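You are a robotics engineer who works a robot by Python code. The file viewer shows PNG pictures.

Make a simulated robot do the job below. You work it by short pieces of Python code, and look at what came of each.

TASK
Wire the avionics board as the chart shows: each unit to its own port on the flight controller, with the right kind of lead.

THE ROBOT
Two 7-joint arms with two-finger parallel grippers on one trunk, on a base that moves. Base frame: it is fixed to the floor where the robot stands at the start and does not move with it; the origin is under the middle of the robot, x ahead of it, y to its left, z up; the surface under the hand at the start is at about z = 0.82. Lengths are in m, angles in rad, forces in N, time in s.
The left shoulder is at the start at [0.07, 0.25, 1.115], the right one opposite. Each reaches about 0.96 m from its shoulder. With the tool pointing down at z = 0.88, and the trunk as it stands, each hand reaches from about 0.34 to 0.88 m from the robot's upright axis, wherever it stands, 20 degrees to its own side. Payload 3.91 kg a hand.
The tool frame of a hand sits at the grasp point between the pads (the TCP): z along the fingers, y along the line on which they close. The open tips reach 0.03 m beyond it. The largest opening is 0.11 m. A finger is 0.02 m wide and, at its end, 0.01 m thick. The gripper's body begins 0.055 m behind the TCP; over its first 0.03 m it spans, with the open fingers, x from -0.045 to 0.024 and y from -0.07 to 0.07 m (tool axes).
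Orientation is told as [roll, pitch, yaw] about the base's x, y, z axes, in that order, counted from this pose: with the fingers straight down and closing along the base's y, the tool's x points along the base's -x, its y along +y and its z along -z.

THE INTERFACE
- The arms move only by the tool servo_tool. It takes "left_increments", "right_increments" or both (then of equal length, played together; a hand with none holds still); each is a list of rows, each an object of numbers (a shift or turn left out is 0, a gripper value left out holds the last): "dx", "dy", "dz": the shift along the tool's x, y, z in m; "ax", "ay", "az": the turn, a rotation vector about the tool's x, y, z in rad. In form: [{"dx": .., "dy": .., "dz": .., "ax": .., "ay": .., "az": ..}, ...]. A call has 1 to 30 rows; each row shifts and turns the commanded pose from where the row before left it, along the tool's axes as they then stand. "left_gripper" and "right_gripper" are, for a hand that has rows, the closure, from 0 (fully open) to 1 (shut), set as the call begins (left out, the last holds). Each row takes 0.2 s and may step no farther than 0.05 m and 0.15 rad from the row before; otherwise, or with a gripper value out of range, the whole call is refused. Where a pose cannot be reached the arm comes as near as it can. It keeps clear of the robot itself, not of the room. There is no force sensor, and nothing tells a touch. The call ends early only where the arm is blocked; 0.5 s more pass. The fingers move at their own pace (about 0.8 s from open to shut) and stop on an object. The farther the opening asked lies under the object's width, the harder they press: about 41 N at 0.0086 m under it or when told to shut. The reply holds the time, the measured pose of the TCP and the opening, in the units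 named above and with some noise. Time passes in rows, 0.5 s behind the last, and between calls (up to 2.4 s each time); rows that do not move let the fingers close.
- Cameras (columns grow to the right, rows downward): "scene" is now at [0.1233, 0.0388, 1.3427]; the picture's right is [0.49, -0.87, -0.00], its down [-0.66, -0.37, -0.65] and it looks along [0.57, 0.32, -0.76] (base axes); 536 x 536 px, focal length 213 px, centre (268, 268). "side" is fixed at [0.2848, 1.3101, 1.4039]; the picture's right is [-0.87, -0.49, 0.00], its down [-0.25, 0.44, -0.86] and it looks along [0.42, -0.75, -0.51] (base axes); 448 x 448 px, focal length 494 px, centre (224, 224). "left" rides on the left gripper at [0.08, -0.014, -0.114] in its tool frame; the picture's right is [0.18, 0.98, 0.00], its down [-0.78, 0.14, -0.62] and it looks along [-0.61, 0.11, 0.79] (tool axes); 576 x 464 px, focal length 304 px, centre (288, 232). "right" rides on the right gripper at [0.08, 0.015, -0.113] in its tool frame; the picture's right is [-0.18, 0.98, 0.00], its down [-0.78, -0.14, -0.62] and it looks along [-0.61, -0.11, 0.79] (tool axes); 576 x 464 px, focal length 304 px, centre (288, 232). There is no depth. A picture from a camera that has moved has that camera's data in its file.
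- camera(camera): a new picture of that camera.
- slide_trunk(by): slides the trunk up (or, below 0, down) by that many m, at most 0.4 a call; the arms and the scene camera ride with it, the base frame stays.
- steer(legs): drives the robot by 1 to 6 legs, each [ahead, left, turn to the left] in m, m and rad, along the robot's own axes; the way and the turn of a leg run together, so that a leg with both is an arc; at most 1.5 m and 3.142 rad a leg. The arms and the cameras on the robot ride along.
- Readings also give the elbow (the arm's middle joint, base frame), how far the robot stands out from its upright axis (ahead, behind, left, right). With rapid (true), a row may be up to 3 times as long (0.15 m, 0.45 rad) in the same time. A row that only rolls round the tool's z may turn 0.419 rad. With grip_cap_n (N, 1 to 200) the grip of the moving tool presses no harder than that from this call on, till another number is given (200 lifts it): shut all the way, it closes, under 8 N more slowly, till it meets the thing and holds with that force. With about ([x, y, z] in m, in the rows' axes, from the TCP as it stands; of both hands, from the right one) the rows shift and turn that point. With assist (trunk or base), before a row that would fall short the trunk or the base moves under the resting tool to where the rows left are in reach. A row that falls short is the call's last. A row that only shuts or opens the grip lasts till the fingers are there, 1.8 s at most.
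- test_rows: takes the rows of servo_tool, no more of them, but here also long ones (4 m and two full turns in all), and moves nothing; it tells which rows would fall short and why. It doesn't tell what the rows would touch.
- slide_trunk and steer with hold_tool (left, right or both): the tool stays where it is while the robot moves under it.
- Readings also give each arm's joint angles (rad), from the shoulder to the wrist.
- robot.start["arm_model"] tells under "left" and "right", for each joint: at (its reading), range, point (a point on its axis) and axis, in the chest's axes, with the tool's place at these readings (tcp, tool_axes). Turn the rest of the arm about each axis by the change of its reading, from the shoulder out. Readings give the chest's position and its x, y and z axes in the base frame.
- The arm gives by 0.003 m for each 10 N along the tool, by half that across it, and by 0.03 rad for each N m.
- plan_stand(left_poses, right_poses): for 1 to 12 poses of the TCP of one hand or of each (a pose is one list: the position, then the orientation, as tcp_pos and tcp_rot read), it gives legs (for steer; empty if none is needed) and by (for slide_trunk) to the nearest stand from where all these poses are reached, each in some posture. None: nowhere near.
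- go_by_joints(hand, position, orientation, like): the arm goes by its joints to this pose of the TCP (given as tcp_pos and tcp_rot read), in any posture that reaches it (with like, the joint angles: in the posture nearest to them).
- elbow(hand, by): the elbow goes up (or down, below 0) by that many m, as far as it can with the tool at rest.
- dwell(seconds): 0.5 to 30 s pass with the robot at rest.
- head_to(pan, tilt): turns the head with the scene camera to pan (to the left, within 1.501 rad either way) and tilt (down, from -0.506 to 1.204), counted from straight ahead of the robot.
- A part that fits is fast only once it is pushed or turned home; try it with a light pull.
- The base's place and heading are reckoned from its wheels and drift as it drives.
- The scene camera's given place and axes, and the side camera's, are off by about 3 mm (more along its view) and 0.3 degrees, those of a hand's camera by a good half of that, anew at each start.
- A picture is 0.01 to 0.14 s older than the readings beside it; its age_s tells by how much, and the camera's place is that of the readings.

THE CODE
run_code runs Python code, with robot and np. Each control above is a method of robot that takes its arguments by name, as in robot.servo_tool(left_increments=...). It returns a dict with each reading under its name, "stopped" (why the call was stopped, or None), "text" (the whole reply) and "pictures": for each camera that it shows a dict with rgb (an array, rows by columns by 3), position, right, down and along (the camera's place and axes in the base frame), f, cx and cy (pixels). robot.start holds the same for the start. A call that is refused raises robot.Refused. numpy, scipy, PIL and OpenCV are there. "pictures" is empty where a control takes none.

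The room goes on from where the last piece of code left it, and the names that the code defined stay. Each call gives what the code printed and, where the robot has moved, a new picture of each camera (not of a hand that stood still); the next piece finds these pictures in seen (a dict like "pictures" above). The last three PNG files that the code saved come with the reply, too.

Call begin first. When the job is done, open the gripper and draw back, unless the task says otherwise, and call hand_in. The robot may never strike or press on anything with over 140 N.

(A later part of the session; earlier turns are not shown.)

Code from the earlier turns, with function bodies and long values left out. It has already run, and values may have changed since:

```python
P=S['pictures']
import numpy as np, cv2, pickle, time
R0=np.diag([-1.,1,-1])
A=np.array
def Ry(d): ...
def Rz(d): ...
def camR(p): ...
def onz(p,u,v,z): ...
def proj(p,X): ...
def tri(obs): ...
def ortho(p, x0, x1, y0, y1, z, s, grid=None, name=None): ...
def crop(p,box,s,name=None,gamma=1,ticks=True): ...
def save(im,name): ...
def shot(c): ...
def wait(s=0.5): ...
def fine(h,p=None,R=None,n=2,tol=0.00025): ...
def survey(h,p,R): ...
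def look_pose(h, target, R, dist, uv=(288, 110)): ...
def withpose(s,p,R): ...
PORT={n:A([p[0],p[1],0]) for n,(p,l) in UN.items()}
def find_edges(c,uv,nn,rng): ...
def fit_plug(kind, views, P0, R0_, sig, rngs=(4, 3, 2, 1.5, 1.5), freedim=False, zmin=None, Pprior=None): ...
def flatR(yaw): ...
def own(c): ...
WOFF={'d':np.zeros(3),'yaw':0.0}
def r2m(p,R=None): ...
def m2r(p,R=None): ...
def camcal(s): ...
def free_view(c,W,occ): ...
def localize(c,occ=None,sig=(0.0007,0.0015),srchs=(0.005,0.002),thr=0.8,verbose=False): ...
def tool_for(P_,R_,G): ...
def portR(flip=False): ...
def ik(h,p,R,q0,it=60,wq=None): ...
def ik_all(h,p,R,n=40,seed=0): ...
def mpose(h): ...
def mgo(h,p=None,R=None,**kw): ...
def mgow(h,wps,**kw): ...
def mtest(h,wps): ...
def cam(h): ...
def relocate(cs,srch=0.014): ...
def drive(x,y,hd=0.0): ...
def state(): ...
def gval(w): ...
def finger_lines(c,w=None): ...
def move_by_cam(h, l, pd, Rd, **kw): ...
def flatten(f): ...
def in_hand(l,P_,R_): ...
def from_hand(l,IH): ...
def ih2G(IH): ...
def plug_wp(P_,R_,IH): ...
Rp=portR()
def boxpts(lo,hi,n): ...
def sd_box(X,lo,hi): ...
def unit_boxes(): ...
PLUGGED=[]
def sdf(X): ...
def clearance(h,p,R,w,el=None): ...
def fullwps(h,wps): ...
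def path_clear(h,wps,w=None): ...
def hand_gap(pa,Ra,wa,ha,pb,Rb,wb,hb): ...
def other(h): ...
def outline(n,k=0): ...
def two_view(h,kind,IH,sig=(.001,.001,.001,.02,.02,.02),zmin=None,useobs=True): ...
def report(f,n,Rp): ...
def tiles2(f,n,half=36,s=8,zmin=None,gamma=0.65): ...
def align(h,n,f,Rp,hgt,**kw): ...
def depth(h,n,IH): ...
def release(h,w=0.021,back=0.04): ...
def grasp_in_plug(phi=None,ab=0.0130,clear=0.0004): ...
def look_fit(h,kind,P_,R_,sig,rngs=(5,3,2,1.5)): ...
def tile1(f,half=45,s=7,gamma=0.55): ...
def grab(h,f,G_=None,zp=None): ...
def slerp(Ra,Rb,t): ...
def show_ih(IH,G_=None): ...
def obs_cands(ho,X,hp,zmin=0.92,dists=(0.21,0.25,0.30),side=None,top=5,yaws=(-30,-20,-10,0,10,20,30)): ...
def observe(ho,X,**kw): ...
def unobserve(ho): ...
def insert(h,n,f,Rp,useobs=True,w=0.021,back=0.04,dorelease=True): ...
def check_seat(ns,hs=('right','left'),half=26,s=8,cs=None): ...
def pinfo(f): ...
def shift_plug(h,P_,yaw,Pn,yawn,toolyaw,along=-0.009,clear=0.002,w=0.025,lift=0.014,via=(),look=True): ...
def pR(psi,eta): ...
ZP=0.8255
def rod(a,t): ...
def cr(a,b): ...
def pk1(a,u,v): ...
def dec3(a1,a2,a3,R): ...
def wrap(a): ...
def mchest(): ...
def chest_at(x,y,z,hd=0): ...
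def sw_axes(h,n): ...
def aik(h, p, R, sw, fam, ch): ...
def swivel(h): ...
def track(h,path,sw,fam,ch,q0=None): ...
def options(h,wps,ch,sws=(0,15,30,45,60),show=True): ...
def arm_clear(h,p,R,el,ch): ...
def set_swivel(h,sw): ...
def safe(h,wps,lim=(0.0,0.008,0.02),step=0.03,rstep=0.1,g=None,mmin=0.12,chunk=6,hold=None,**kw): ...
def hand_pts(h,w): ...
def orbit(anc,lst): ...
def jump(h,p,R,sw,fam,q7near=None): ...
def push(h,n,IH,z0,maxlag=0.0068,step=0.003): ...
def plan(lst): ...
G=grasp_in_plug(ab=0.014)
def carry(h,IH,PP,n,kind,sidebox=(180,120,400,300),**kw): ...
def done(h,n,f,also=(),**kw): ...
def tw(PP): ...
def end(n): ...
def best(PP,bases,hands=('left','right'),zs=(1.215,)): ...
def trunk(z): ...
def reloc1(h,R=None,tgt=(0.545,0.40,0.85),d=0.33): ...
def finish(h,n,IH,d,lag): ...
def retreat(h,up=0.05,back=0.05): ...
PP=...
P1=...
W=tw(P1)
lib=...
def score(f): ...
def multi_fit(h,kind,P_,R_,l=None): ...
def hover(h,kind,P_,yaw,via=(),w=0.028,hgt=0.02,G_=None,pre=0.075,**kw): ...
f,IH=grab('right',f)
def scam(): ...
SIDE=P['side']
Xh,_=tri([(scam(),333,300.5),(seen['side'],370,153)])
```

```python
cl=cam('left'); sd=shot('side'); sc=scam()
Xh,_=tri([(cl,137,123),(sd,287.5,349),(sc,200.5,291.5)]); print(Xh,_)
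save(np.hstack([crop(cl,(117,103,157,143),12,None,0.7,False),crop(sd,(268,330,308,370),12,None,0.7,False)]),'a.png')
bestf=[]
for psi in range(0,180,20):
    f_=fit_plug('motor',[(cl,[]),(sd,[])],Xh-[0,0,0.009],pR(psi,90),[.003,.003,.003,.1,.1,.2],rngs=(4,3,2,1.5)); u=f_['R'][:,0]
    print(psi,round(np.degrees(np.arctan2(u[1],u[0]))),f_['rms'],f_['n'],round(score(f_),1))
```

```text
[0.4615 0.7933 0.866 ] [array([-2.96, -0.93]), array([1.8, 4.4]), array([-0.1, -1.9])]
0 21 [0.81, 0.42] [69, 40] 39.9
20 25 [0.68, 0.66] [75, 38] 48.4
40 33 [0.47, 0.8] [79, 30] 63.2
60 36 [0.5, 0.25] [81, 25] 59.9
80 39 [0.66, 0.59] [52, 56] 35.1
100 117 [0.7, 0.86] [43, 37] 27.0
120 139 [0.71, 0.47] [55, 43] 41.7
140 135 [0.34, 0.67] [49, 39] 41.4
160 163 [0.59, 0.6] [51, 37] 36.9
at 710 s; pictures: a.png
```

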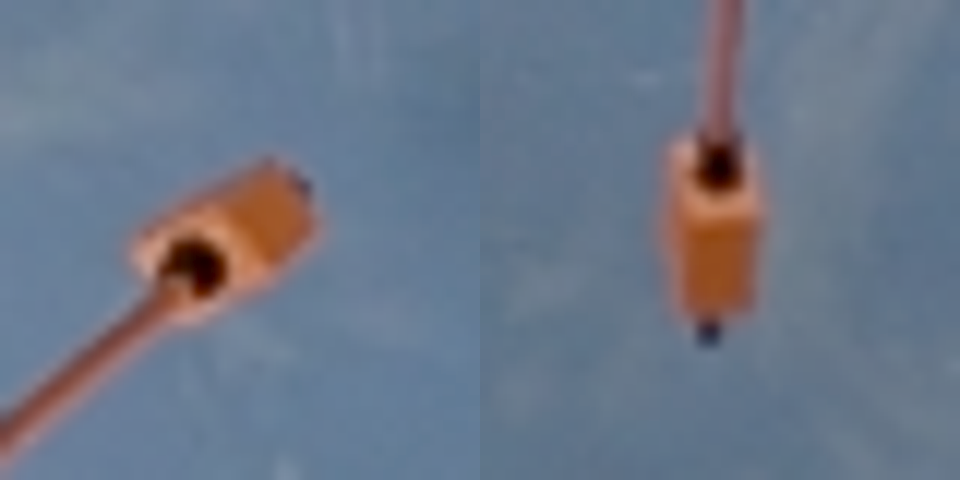

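```python
safe('right',[plug_wp([0.56,0.82,1.145],pR(-90,90),IH)],step=0.008)
T=[]
for k in range(4):
    wait(1.5); sd=shot('side'); u,v=np.int32(proj(sd,[0.552,0.845,0.85])); T.append(crop(sd,(u-22,v-25,u+22,v+25),7,None,0.7,False))
save(np.hstack(T),'a.png')
```

```text
at 722 s; pictures: scene, right, side, a.png
```

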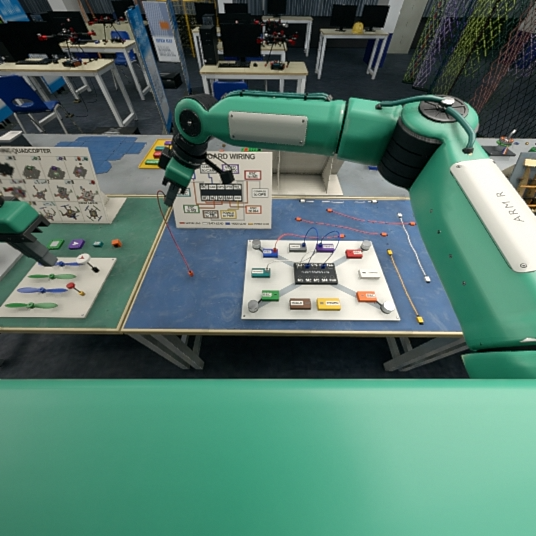

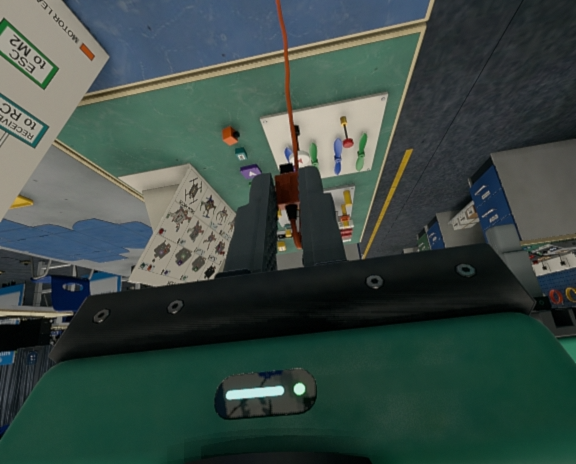

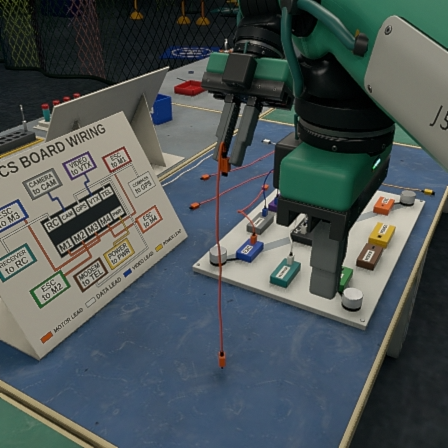

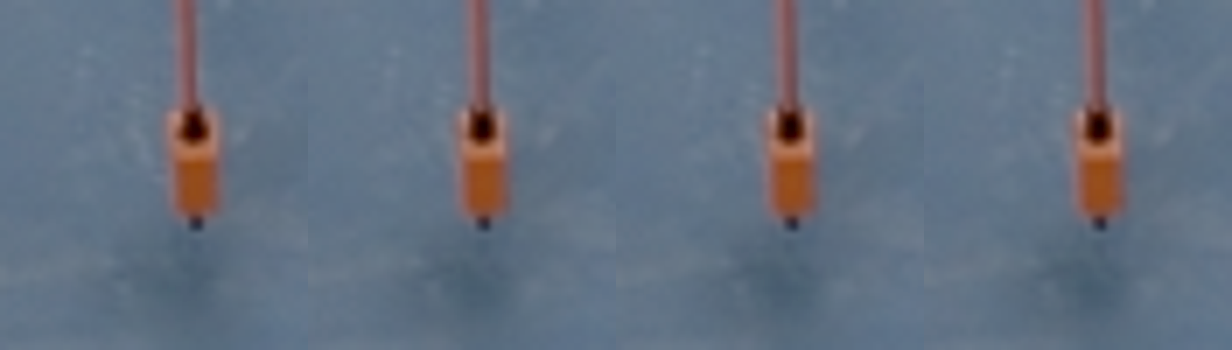

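```python
safe('right',[plug_wp([0.56,0.82,1.128],pR(-90,90),IH),plug_wp([0.53,0.803,1.105],pR(-90,90),IH),plug_wp([0.45,0.755,1.04],pR(-90,90),IH)],step=0.006); wait()
t1=crop(shot('side'),(160,260,340,420),4,None,0.7)
safe('right',[plug_wp([0.44,0.66,0.96],pR(-100,90),IH)],step=0.008); wait()
save(np.hstack([t1,crop(shot('side'),(160,260,340,420),4,None,0.7)]),'a.png')
```

```text
at 736 s; pictures: scene, right, side, a.png
```

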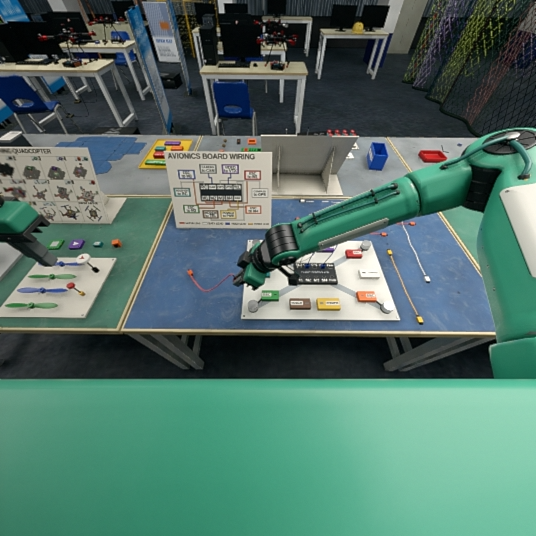

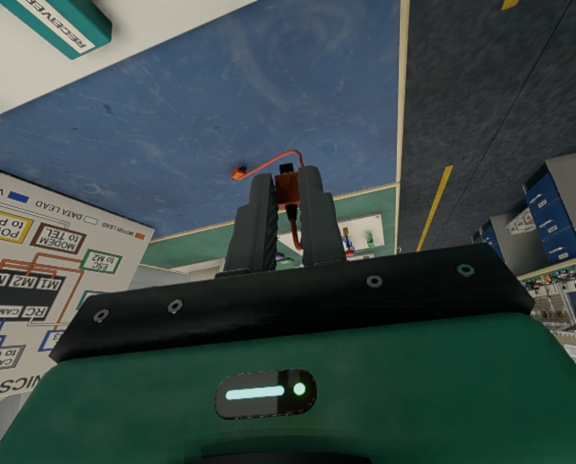

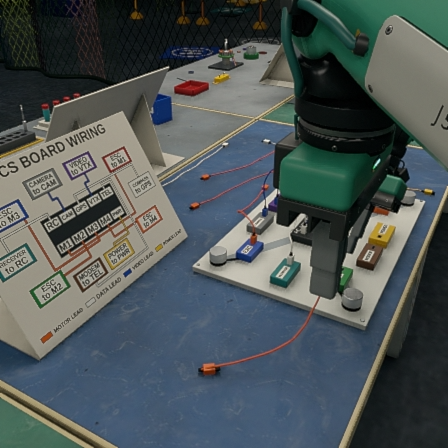

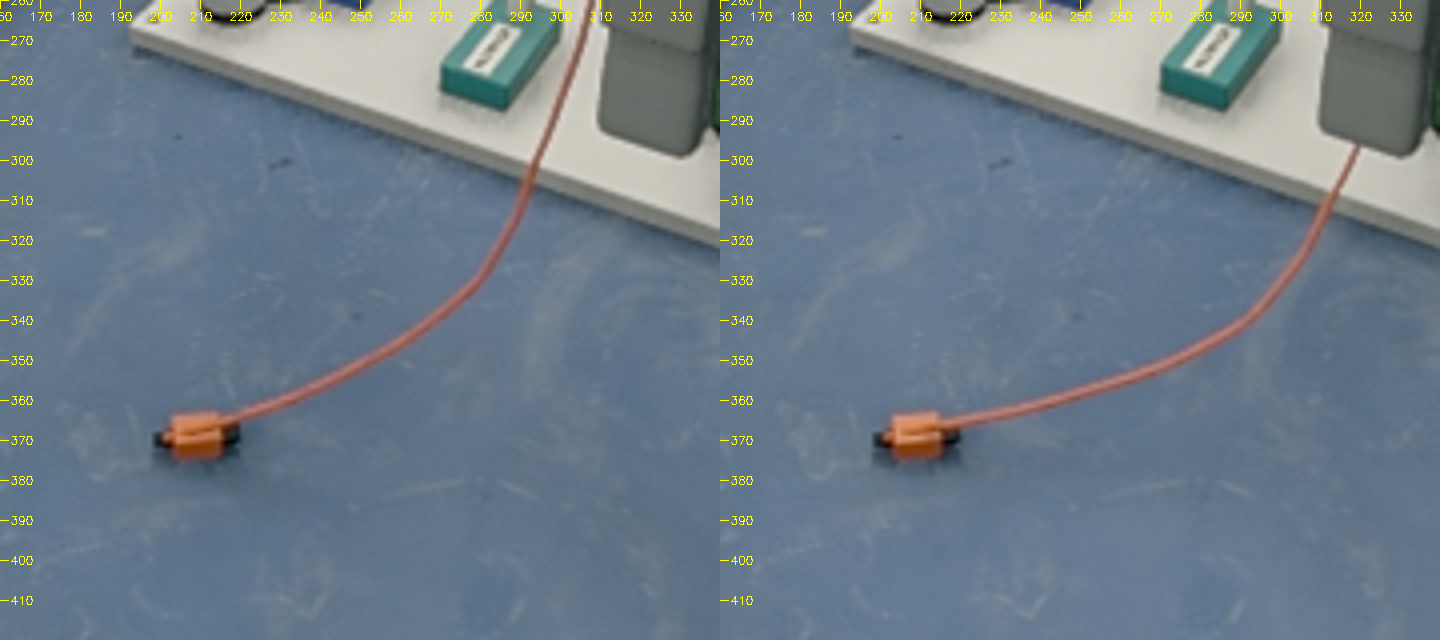

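```python
Xf=onz(SIDE,209,369,0.826); print(Xf)
R=Rz(-20)@Ry(-5)@R0; p=look_pose('left',Xf,R,0.20,(288,90)); print(p)
safe('left',[(p+[0,0.03,0.1],R),(p,R)]); wait(); cl=cam('left')
ortho(cl,Xf[0]-0.05,Xf[0]+0.04,Xf[1]-0.05,Xf[1]+0.04,0.826,9000,0.01,'a.png')
```

```text
[0.5701 0.8458 0.826 ]
[0.5989 0.8421 0.9095]
at 741 s; pictures: scene, left, side, a.png
```

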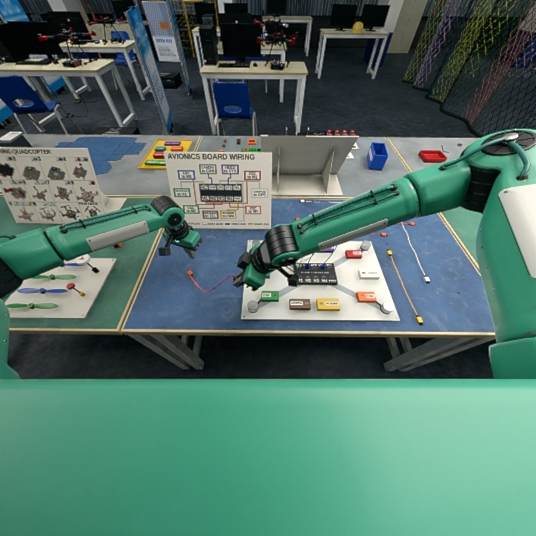

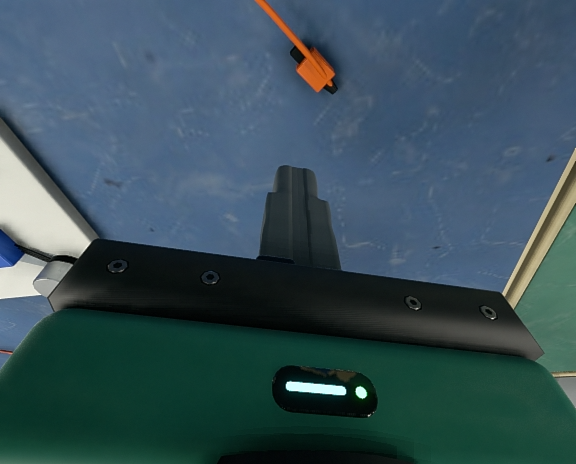

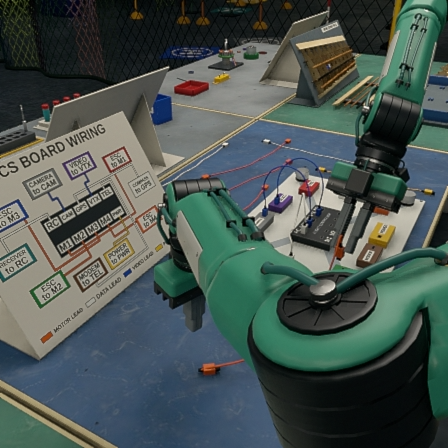

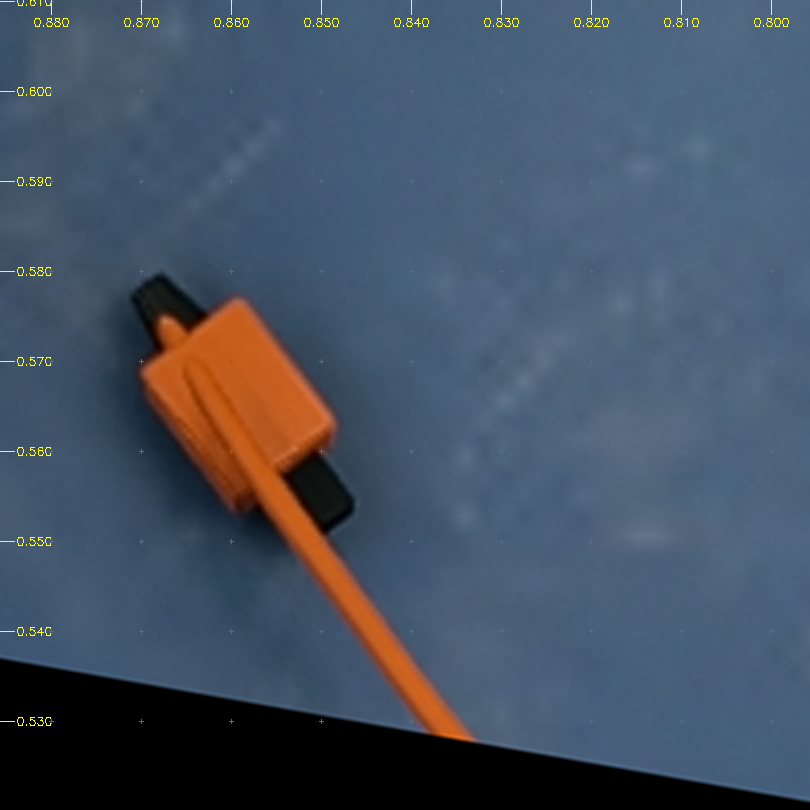

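```python
safe('left',[([0.58,0.88,1.02],R),([0.45,1.12,1.15],R0)])
safe('right',[plug_wp([0.46,0.75,1.05],pR(-90,90),IH),plug_wp([0.56,0.83,1.12],pR(-90,90),IH),plug_wp([0.58,0.84,1.17],pR(-90,90),IH)],step=0.01); wait(3)
sd=shot('side'); u,v=np.int32(proj(sd,[0.572,0.865,0.875])); crop(sd,(u-40,v-50,u+40,v+40),8,'a.png',0.7)
```

```text
at 759 s; pictures: scene, right, left, side, a.png
```

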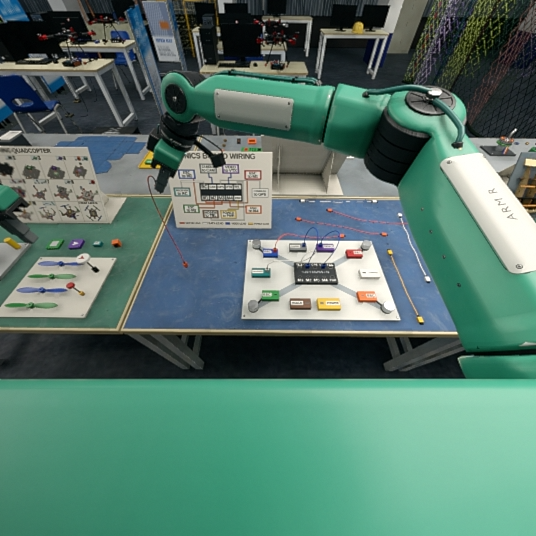

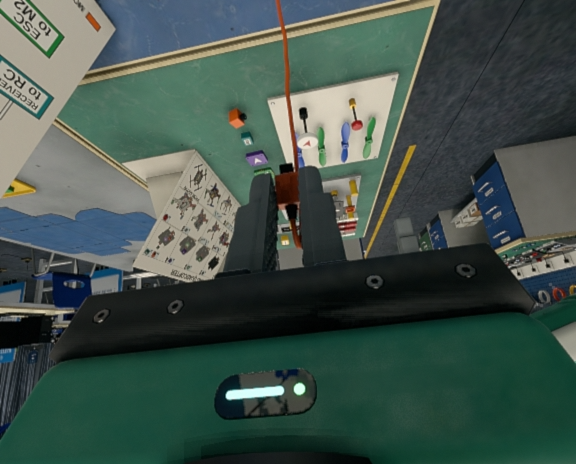

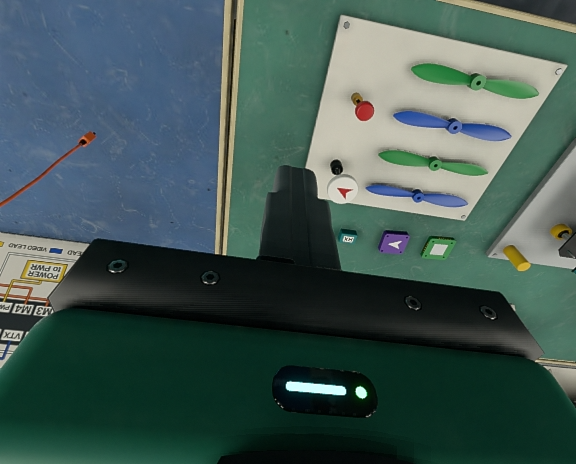

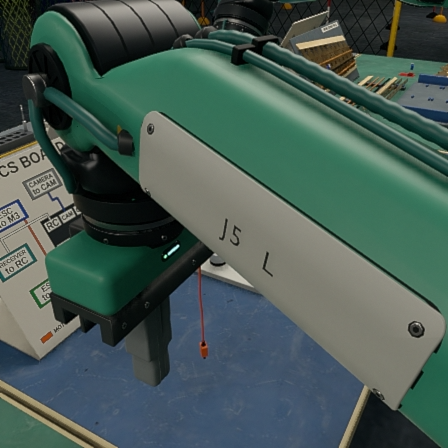

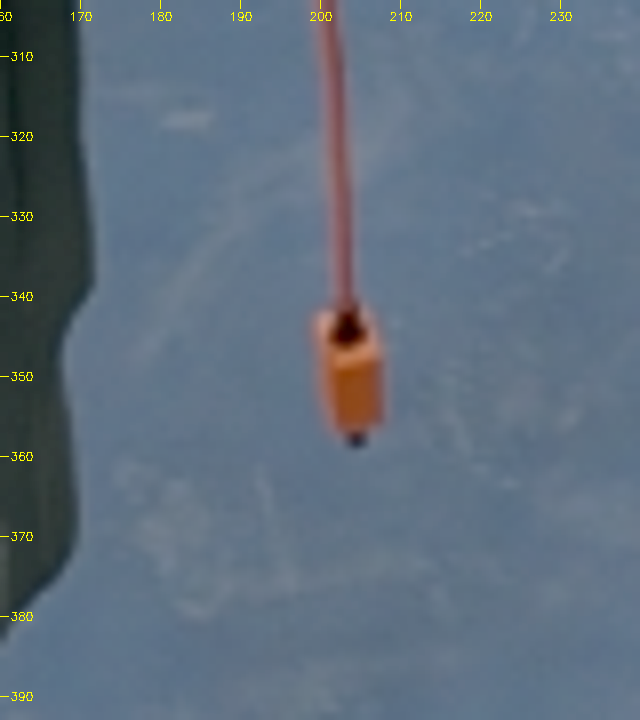

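```python
Rq=pR(-90,90)
safe('right',[plug_wp([0.635,0.865,1.16],Rq,IH),plug_wp([0.635,0.865,1.138],Rq,IH)],step=0.008); wait(2)
safe('right',[plug_wp([0.555,0.81,1.118],Rq,IH),plug_wp([0.47,0.745,1.05],Rq,IH)],step=0.007,chunk=30); wait()
cl=cam('left'); crop(cl,(20,80,220,230),5,'a.png',0.7)
```

```text
at 772 s; pictures: scene, right, side, a.png
```

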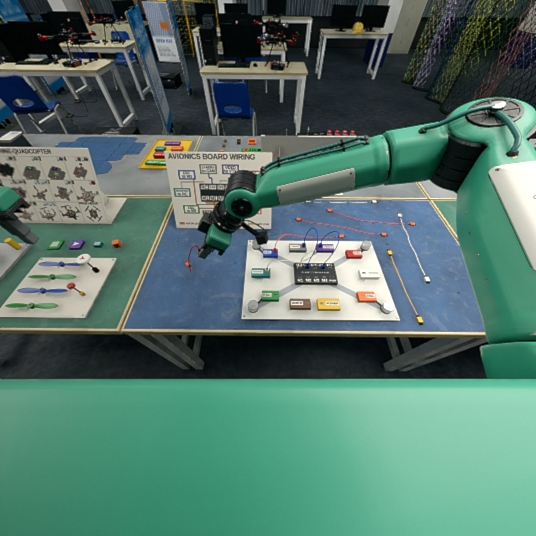

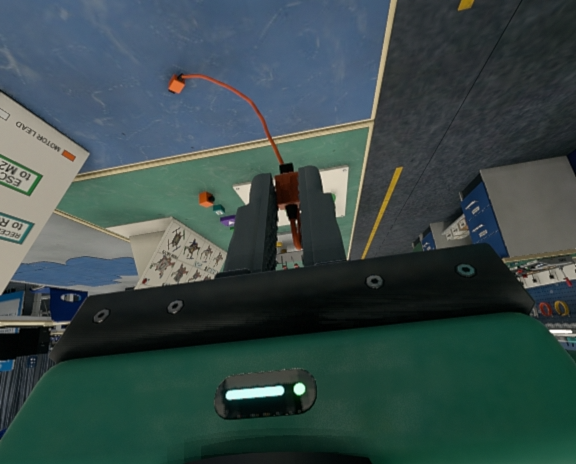

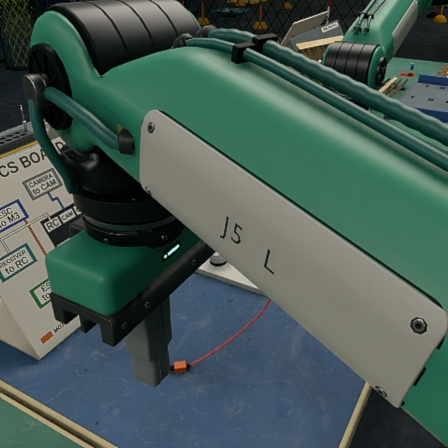

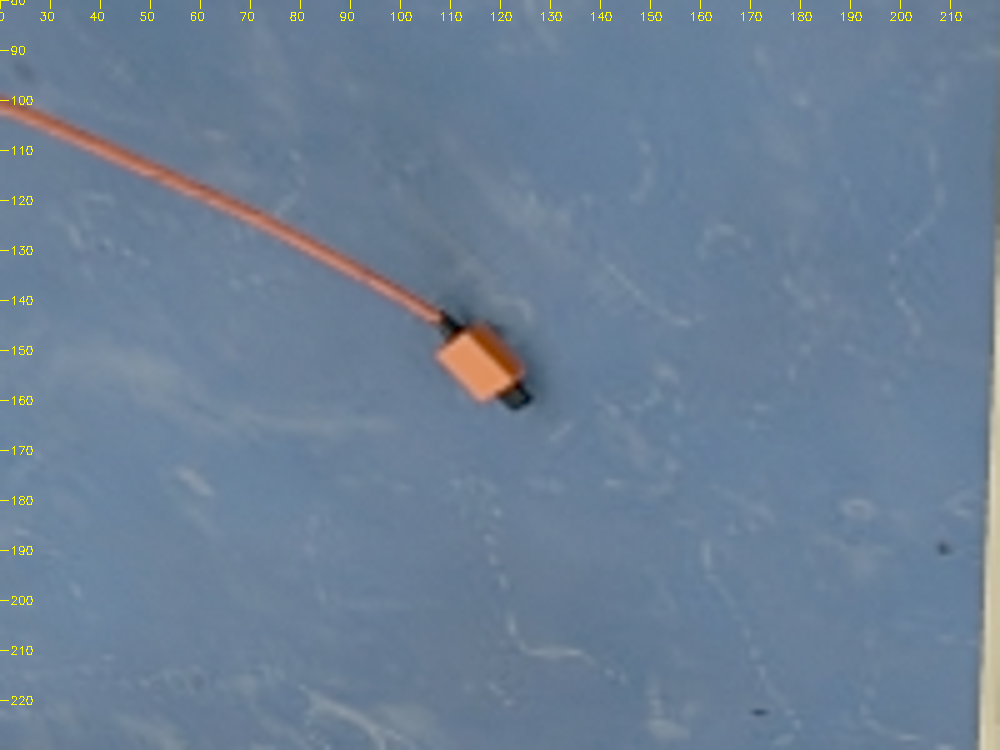

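```python
safe('right',[plug_wp([0.45,0.66,0.97],pR(-110,90),IH),plug_wp([0.455,0.57,0.93],pR(-170,90),IH),plug_wp(PORT['green']+[0,0,0.05],Rp,IH)],step=0.012,rstep=0.08); wait()
relocate([cam('right')],srch=0.016)
f=carry('right',IH,end('green')[:1],'green','motor')
```

```text
(13, 0.04, array([ 1.44, -4.11,  1.42, -0.9 ,  1.44, -4.37]), ['FC', 'MODEM', 'green'])
WOFF {'d': array([ 0.001 , -0.0087,  0.0012]), 'yaw': np.float64(-0.5299886574584154)}
left [0.4567 1.113  1.1513] [ 0. -0. -1.] w 0.0 q [ 1.463  1.491 -1.265  1.813  1.604 -1.761  0.312] el [0.1001 1.207  1.2716]
right [0.4418 0.5316 0.9034] [  1. -35.  -1.] w 0.0128 q [ 1.318  0.358 -1.969  2.115  0.517 -1.517  1.988] el [0.4171 0.1834 1.1681]
base [-0.0215, 0.5646, 0.007] chest z 1.2696 clock 782.5
 loc [(15, 0.09, array([ 0.6 ,  1.06, -0.37,  0.46,  0.14,  0.79]))] rms [0.7] n [58]
 front-port mm [ 1.08 -1.56 19.7 ] tip [ 1.13 -1.58 12.2 ] tilt deg [-0.13 -0.4  -0.22]
  plug off nominal grip (u,w,a) mm [-0.54  0.44 -0.26] turn deg [ 0.63 -0.3  -0.03]
at 782 s; pictures: scene, right, side, b.png
```

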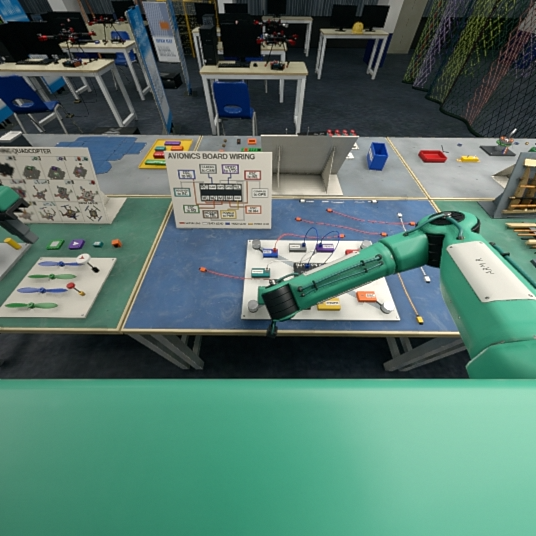

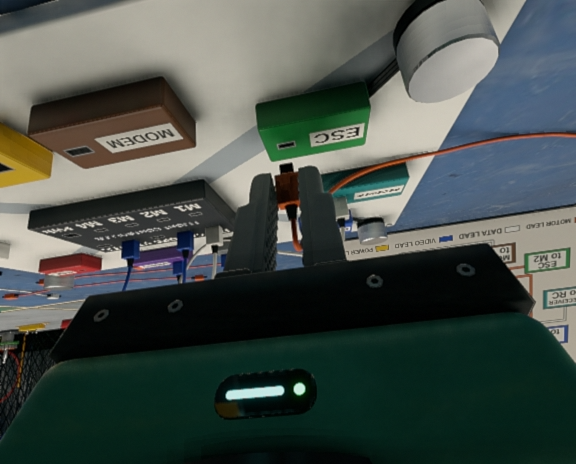

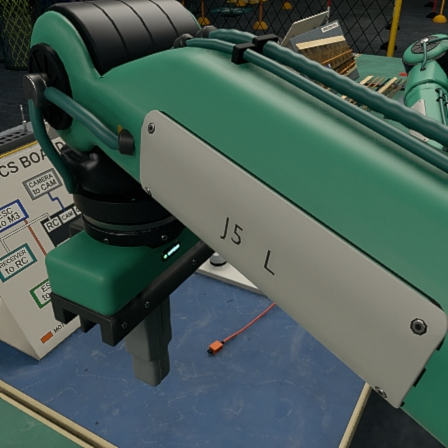

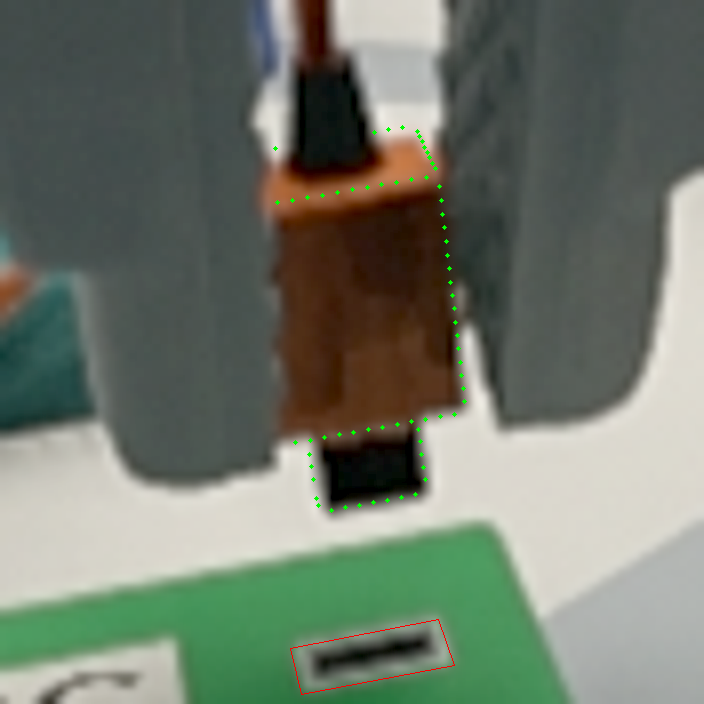

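```python
src=open('lib6.py').read(); i=src.index('def relocate'); j=src.index('def drive')
exec(src[i:j].replace("print('WOFF',WOFF)","WOFF['d'][2]=0.0001; print('WOFF',WOFF)")); WOFF['d'][2]=0.0001
f=two_view('right','motor',f['IH'],useobs=False,sig=(.0001,.0003,.0003,.003,.003,.003))
ok,f2=done('right','green',f,also=['CAM'])
```

```text
loc [(12, 0.1, array([ 1.37, -0.29, -0.04,  0.79,  0.1 ,  0.82]))] rms [0.48] n [66]
 front-port mm [0.26 0.35 9.63] tip [0.24 0.36 2.13] tilt deg [0.13 0.07 0.18]
  plug off nominal grip (u,w,a) mm [-0.57  0.26  0.32] turn deg [ 0.85 -0.31  0.06]
    (6.6, [-0.01, 0.17, 6.49], 14)
    (3.6, [-0.06, 0.2, 5.32], 14)
    (0.6, [-0.01, 0.28, 3.88], 12)
    (-2.4, [-0.07, 0.35, 0.28], 14)
    (-3.9, [-0.12, 0.36, -0.17], 14)
    (-5.4, [-0.04, 0.33, -0.27], 13)
    (-6.9, [0.02, 0.36, -0.35], 11)
    (-8.0, [-0.09, 0.47, -0.3], 11)
 loc [(11, 0.11, array([ 1.69,  0.47,  0.53,  0.59, -0.25,  0.29]))] rms [0.37] n [37]
 front-port mm [-0.1   0.51 -0.46] tip [-0.02  0.5  -7.96] tilt deg [-0.02 -0.67  0.11]
  plug off nominal grip (u,w,a) mm [-0.56  0.3   0.48] turn deg [ 0.85 -0.31  0.05]
 unloaded [-0.01  0.42 -0.29]
True
[(15, 0.1)]
green [ 0.08  0.3  -0.65] [0.45] [56]
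CAM [-0.05 -0.16  0.24] [0.62] [57]
at 800 s; pictures: scene, right, side, a.png, b.png
```

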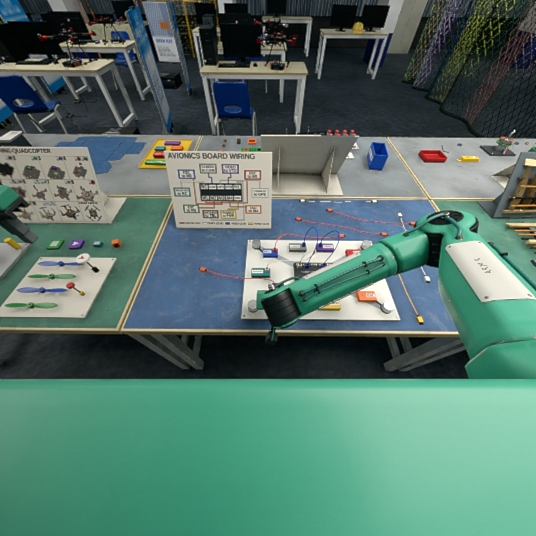

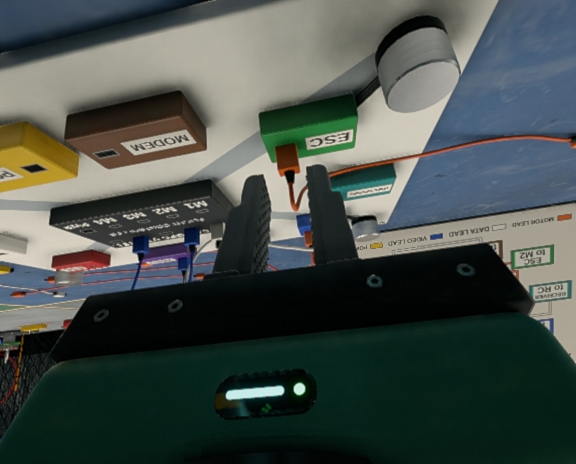

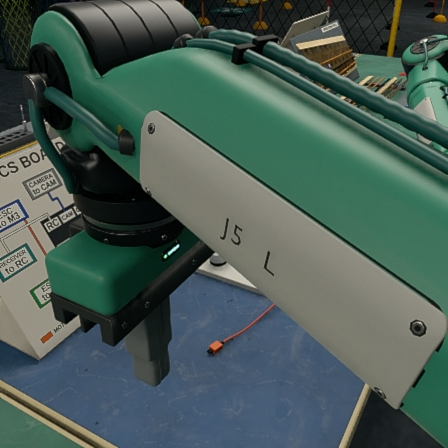

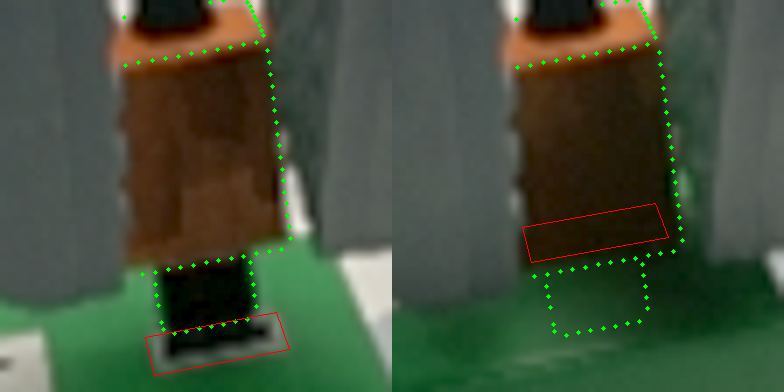

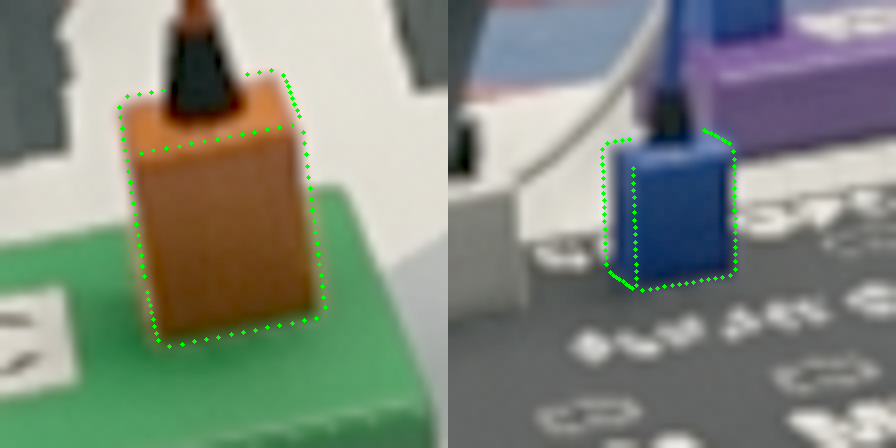

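```python
safe('right',[retreat('right'),([0.42,0.36,1.13],Ry(-10)@R0)])
safe('left',[([0.42,0.88,1.15],R0)])
PP=plan([([0.841,-0.108,ZP],-92,0),([0.84,-0.10,0.88],-92,10),([0.74,0.03,0.96],-120,50),([0.60,0.17,0.92],-160,85),([0.58,0.235,0.90],-180,90)])+end('red')
best(PP,[(0.1,0.2),(0.15,0.2),(0.1,0.3),(0.15,0.3),(0.05,0.3),(0.1,0.4)],hands=('right',),zs=(1.215,1.27,1.33))
```

```text
Traceback (most recent call last):
  File "code82", line 2, in <module>
    safe('right',[retreat('right'),([0.42,0.36,1.13],Ry(-10)@R0)])
    ~~~~^^^^^^^^^^^^^^^^^^^^^^^^^^^^^^^^^^^^^^^^^^^^^^^^^^^^^^^^^^
Stop: joint plan: margin 0.11 j4 ez 1.173
at 800 s; pictures: scene, side
```

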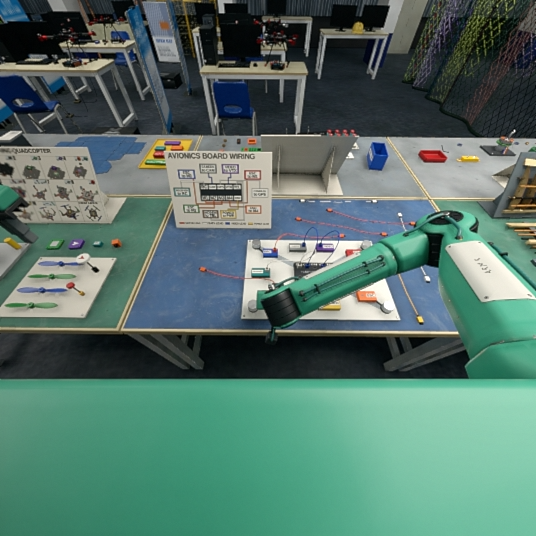

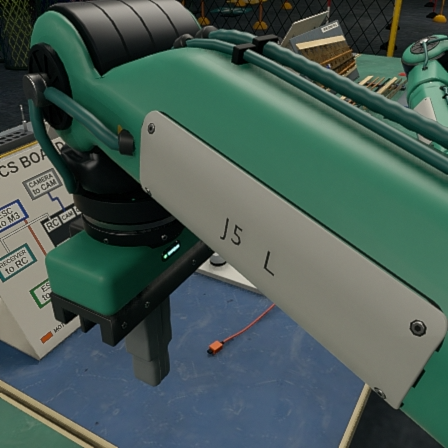

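```python
import inspect
print(state())
names=[k for k,v in globals().items() if inspect.isfunction(v) and v.__module__ in (None,'__main__',globals().get('__name__'))]
print(names)
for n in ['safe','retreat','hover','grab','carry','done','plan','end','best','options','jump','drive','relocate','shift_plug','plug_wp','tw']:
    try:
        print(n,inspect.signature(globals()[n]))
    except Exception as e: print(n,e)
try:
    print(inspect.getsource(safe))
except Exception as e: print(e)
print(PLUGGED)
s=shot('scene'); save(s['rgb'] if isinstance(s,dict) else s,'a.png')
```

```text
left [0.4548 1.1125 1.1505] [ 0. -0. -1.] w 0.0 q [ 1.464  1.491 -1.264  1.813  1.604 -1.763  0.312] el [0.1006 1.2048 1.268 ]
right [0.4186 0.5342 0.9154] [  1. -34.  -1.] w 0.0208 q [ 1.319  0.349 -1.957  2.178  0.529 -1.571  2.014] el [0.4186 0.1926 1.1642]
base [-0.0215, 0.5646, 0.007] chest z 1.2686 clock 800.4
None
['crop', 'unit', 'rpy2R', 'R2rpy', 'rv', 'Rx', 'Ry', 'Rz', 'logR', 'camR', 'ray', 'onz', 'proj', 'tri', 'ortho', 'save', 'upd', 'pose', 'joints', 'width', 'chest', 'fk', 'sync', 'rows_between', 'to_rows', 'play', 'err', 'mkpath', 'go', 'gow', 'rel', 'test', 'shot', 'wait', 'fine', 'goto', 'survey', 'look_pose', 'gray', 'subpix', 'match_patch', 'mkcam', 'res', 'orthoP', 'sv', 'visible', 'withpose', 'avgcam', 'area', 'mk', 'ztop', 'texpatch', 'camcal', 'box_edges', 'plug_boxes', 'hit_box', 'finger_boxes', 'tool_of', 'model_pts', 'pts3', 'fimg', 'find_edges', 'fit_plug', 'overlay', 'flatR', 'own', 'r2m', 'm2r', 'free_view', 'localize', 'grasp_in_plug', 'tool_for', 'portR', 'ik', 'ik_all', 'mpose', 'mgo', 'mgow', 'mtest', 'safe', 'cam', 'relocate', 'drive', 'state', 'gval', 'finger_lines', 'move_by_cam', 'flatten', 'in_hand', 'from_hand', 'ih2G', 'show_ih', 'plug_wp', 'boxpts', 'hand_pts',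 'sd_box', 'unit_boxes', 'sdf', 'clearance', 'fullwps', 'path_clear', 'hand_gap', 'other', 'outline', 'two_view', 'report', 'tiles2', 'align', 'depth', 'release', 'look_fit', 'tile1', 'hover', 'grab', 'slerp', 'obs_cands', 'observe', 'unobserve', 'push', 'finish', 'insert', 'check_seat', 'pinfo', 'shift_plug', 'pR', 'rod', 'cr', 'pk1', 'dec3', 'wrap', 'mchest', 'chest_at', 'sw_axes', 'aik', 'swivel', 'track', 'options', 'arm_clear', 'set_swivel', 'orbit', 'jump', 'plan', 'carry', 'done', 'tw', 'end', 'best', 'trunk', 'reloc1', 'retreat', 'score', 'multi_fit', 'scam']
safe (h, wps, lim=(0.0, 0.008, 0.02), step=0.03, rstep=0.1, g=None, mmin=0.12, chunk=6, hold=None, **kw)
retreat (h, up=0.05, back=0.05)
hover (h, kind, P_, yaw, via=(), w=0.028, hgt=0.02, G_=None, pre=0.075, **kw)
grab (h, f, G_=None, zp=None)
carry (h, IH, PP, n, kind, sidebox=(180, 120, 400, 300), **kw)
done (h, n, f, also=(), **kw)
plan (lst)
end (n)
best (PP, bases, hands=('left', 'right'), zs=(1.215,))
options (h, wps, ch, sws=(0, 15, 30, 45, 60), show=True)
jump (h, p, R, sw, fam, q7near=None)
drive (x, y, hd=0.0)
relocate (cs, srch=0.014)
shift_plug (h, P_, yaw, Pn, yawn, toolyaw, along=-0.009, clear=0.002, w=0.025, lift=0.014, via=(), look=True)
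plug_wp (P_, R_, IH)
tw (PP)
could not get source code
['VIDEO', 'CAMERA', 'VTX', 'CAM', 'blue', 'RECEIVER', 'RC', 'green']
at 800 s; pictures: a.png
```

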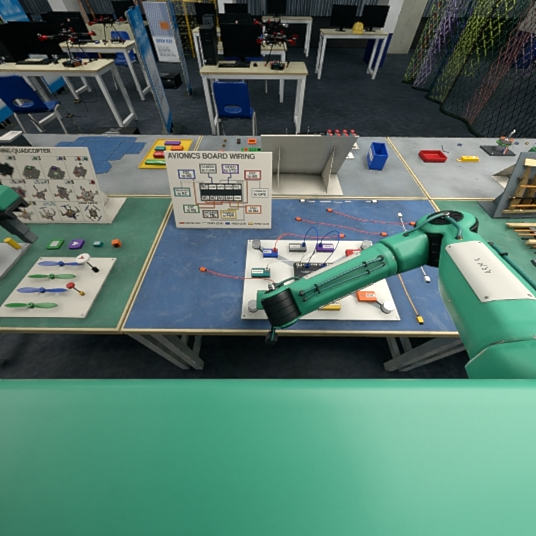

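```python
print(retreat('right'))
print(mpose('right'))
r=safe('right',[retreat('right',up=0.06,back=0.02),([0.46,0.48,1.06],Ry(-15)@R0),([0.52,0.36,1.13],R0)],g=None)
print(state())
```

```text
(array([0.3898, 0.5351, 1.0062]), array([[-0.825 ,  0.0071,  0.565 ],
       [ 0.0148,  0.9999,  0.009 ],
       [-0.5649,  0.016 , -0.8249]]))
(array([0.4186, 0.5342, 0.9154]), array([[-0.8241,  0.0066,  0.5664],
       [ 0.0134,  0.9999,  0.0078],
       [-0.5663,  0.014 , -0.8241]]))
left [0.4549 1.1124 1.1505] [ 0. -0. -1.] w 0.0 q [ 1.457  1.494 -1.271  1.813  1.6   -1.751  0.309] el [0.0978 1.2043 1.2754]
right [0.5205 0.3571 1.1315] [ 0. -0.  0.] w 0.0208 q [ 1.632  0.819 -1.515  1.939  1.641 -1.642  1.122] el [0.3373 0.0292 1.2903]
base [-0.0215, 0.5646, 0.007] chest z 1.2724 clock 804.4
None
at 804 s; pictures: scene, right, side
```

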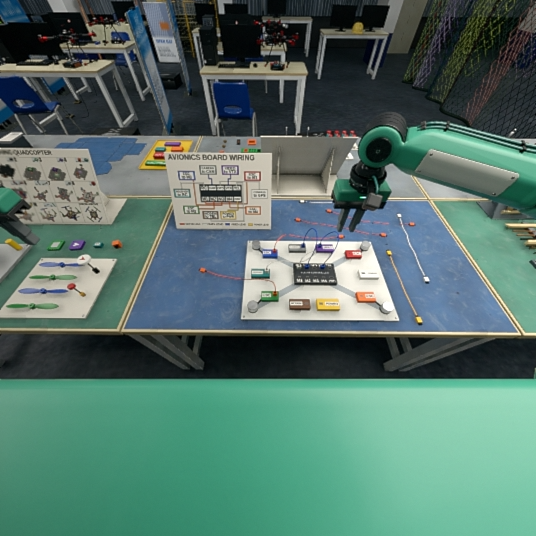

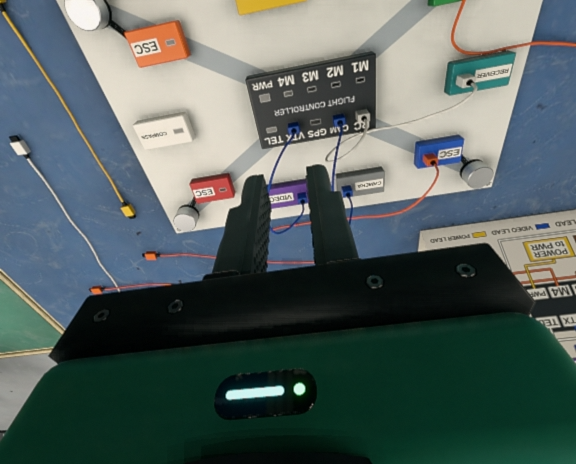

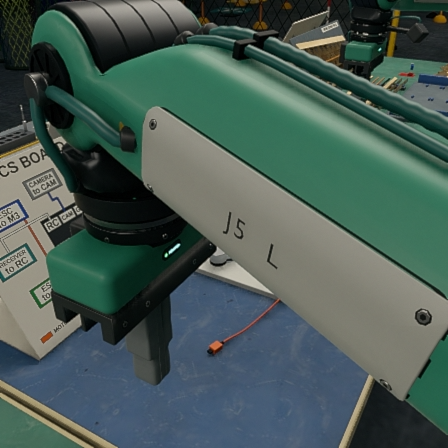

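```python
safe('left',[([0.50,0.88,1.15],R0)],g=0)
mgo('right',g=0)
print(state())
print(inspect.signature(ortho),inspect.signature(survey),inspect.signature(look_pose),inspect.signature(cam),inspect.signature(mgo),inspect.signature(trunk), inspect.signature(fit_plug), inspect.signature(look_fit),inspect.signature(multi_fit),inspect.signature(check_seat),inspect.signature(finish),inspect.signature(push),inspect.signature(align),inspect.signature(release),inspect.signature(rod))
c=cam('right')
ortho(c,0.34,1.02,-0.2,0.9,0.825,1000,0.05,'a.png')
c2=cam('left')
ortho(c2,0.34,1.02,0.3,1.1,0.825,1000,0.05,'b.png')
```

```text
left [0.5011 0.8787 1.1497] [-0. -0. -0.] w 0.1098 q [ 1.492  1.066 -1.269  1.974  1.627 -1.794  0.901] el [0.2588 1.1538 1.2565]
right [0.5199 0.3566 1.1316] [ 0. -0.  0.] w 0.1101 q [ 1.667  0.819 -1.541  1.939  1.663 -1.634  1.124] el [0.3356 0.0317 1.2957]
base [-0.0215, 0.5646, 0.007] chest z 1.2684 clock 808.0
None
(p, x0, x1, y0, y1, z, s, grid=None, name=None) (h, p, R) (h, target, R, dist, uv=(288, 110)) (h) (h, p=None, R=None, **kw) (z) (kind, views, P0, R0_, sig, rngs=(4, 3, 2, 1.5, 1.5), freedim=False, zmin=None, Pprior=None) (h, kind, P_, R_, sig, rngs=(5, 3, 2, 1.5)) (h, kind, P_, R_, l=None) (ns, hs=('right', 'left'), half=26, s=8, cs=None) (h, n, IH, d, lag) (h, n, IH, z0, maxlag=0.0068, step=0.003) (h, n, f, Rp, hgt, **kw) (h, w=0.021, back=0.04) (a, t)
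at 808 s; pictures: scene, right, left, side, a.png, b.png
```

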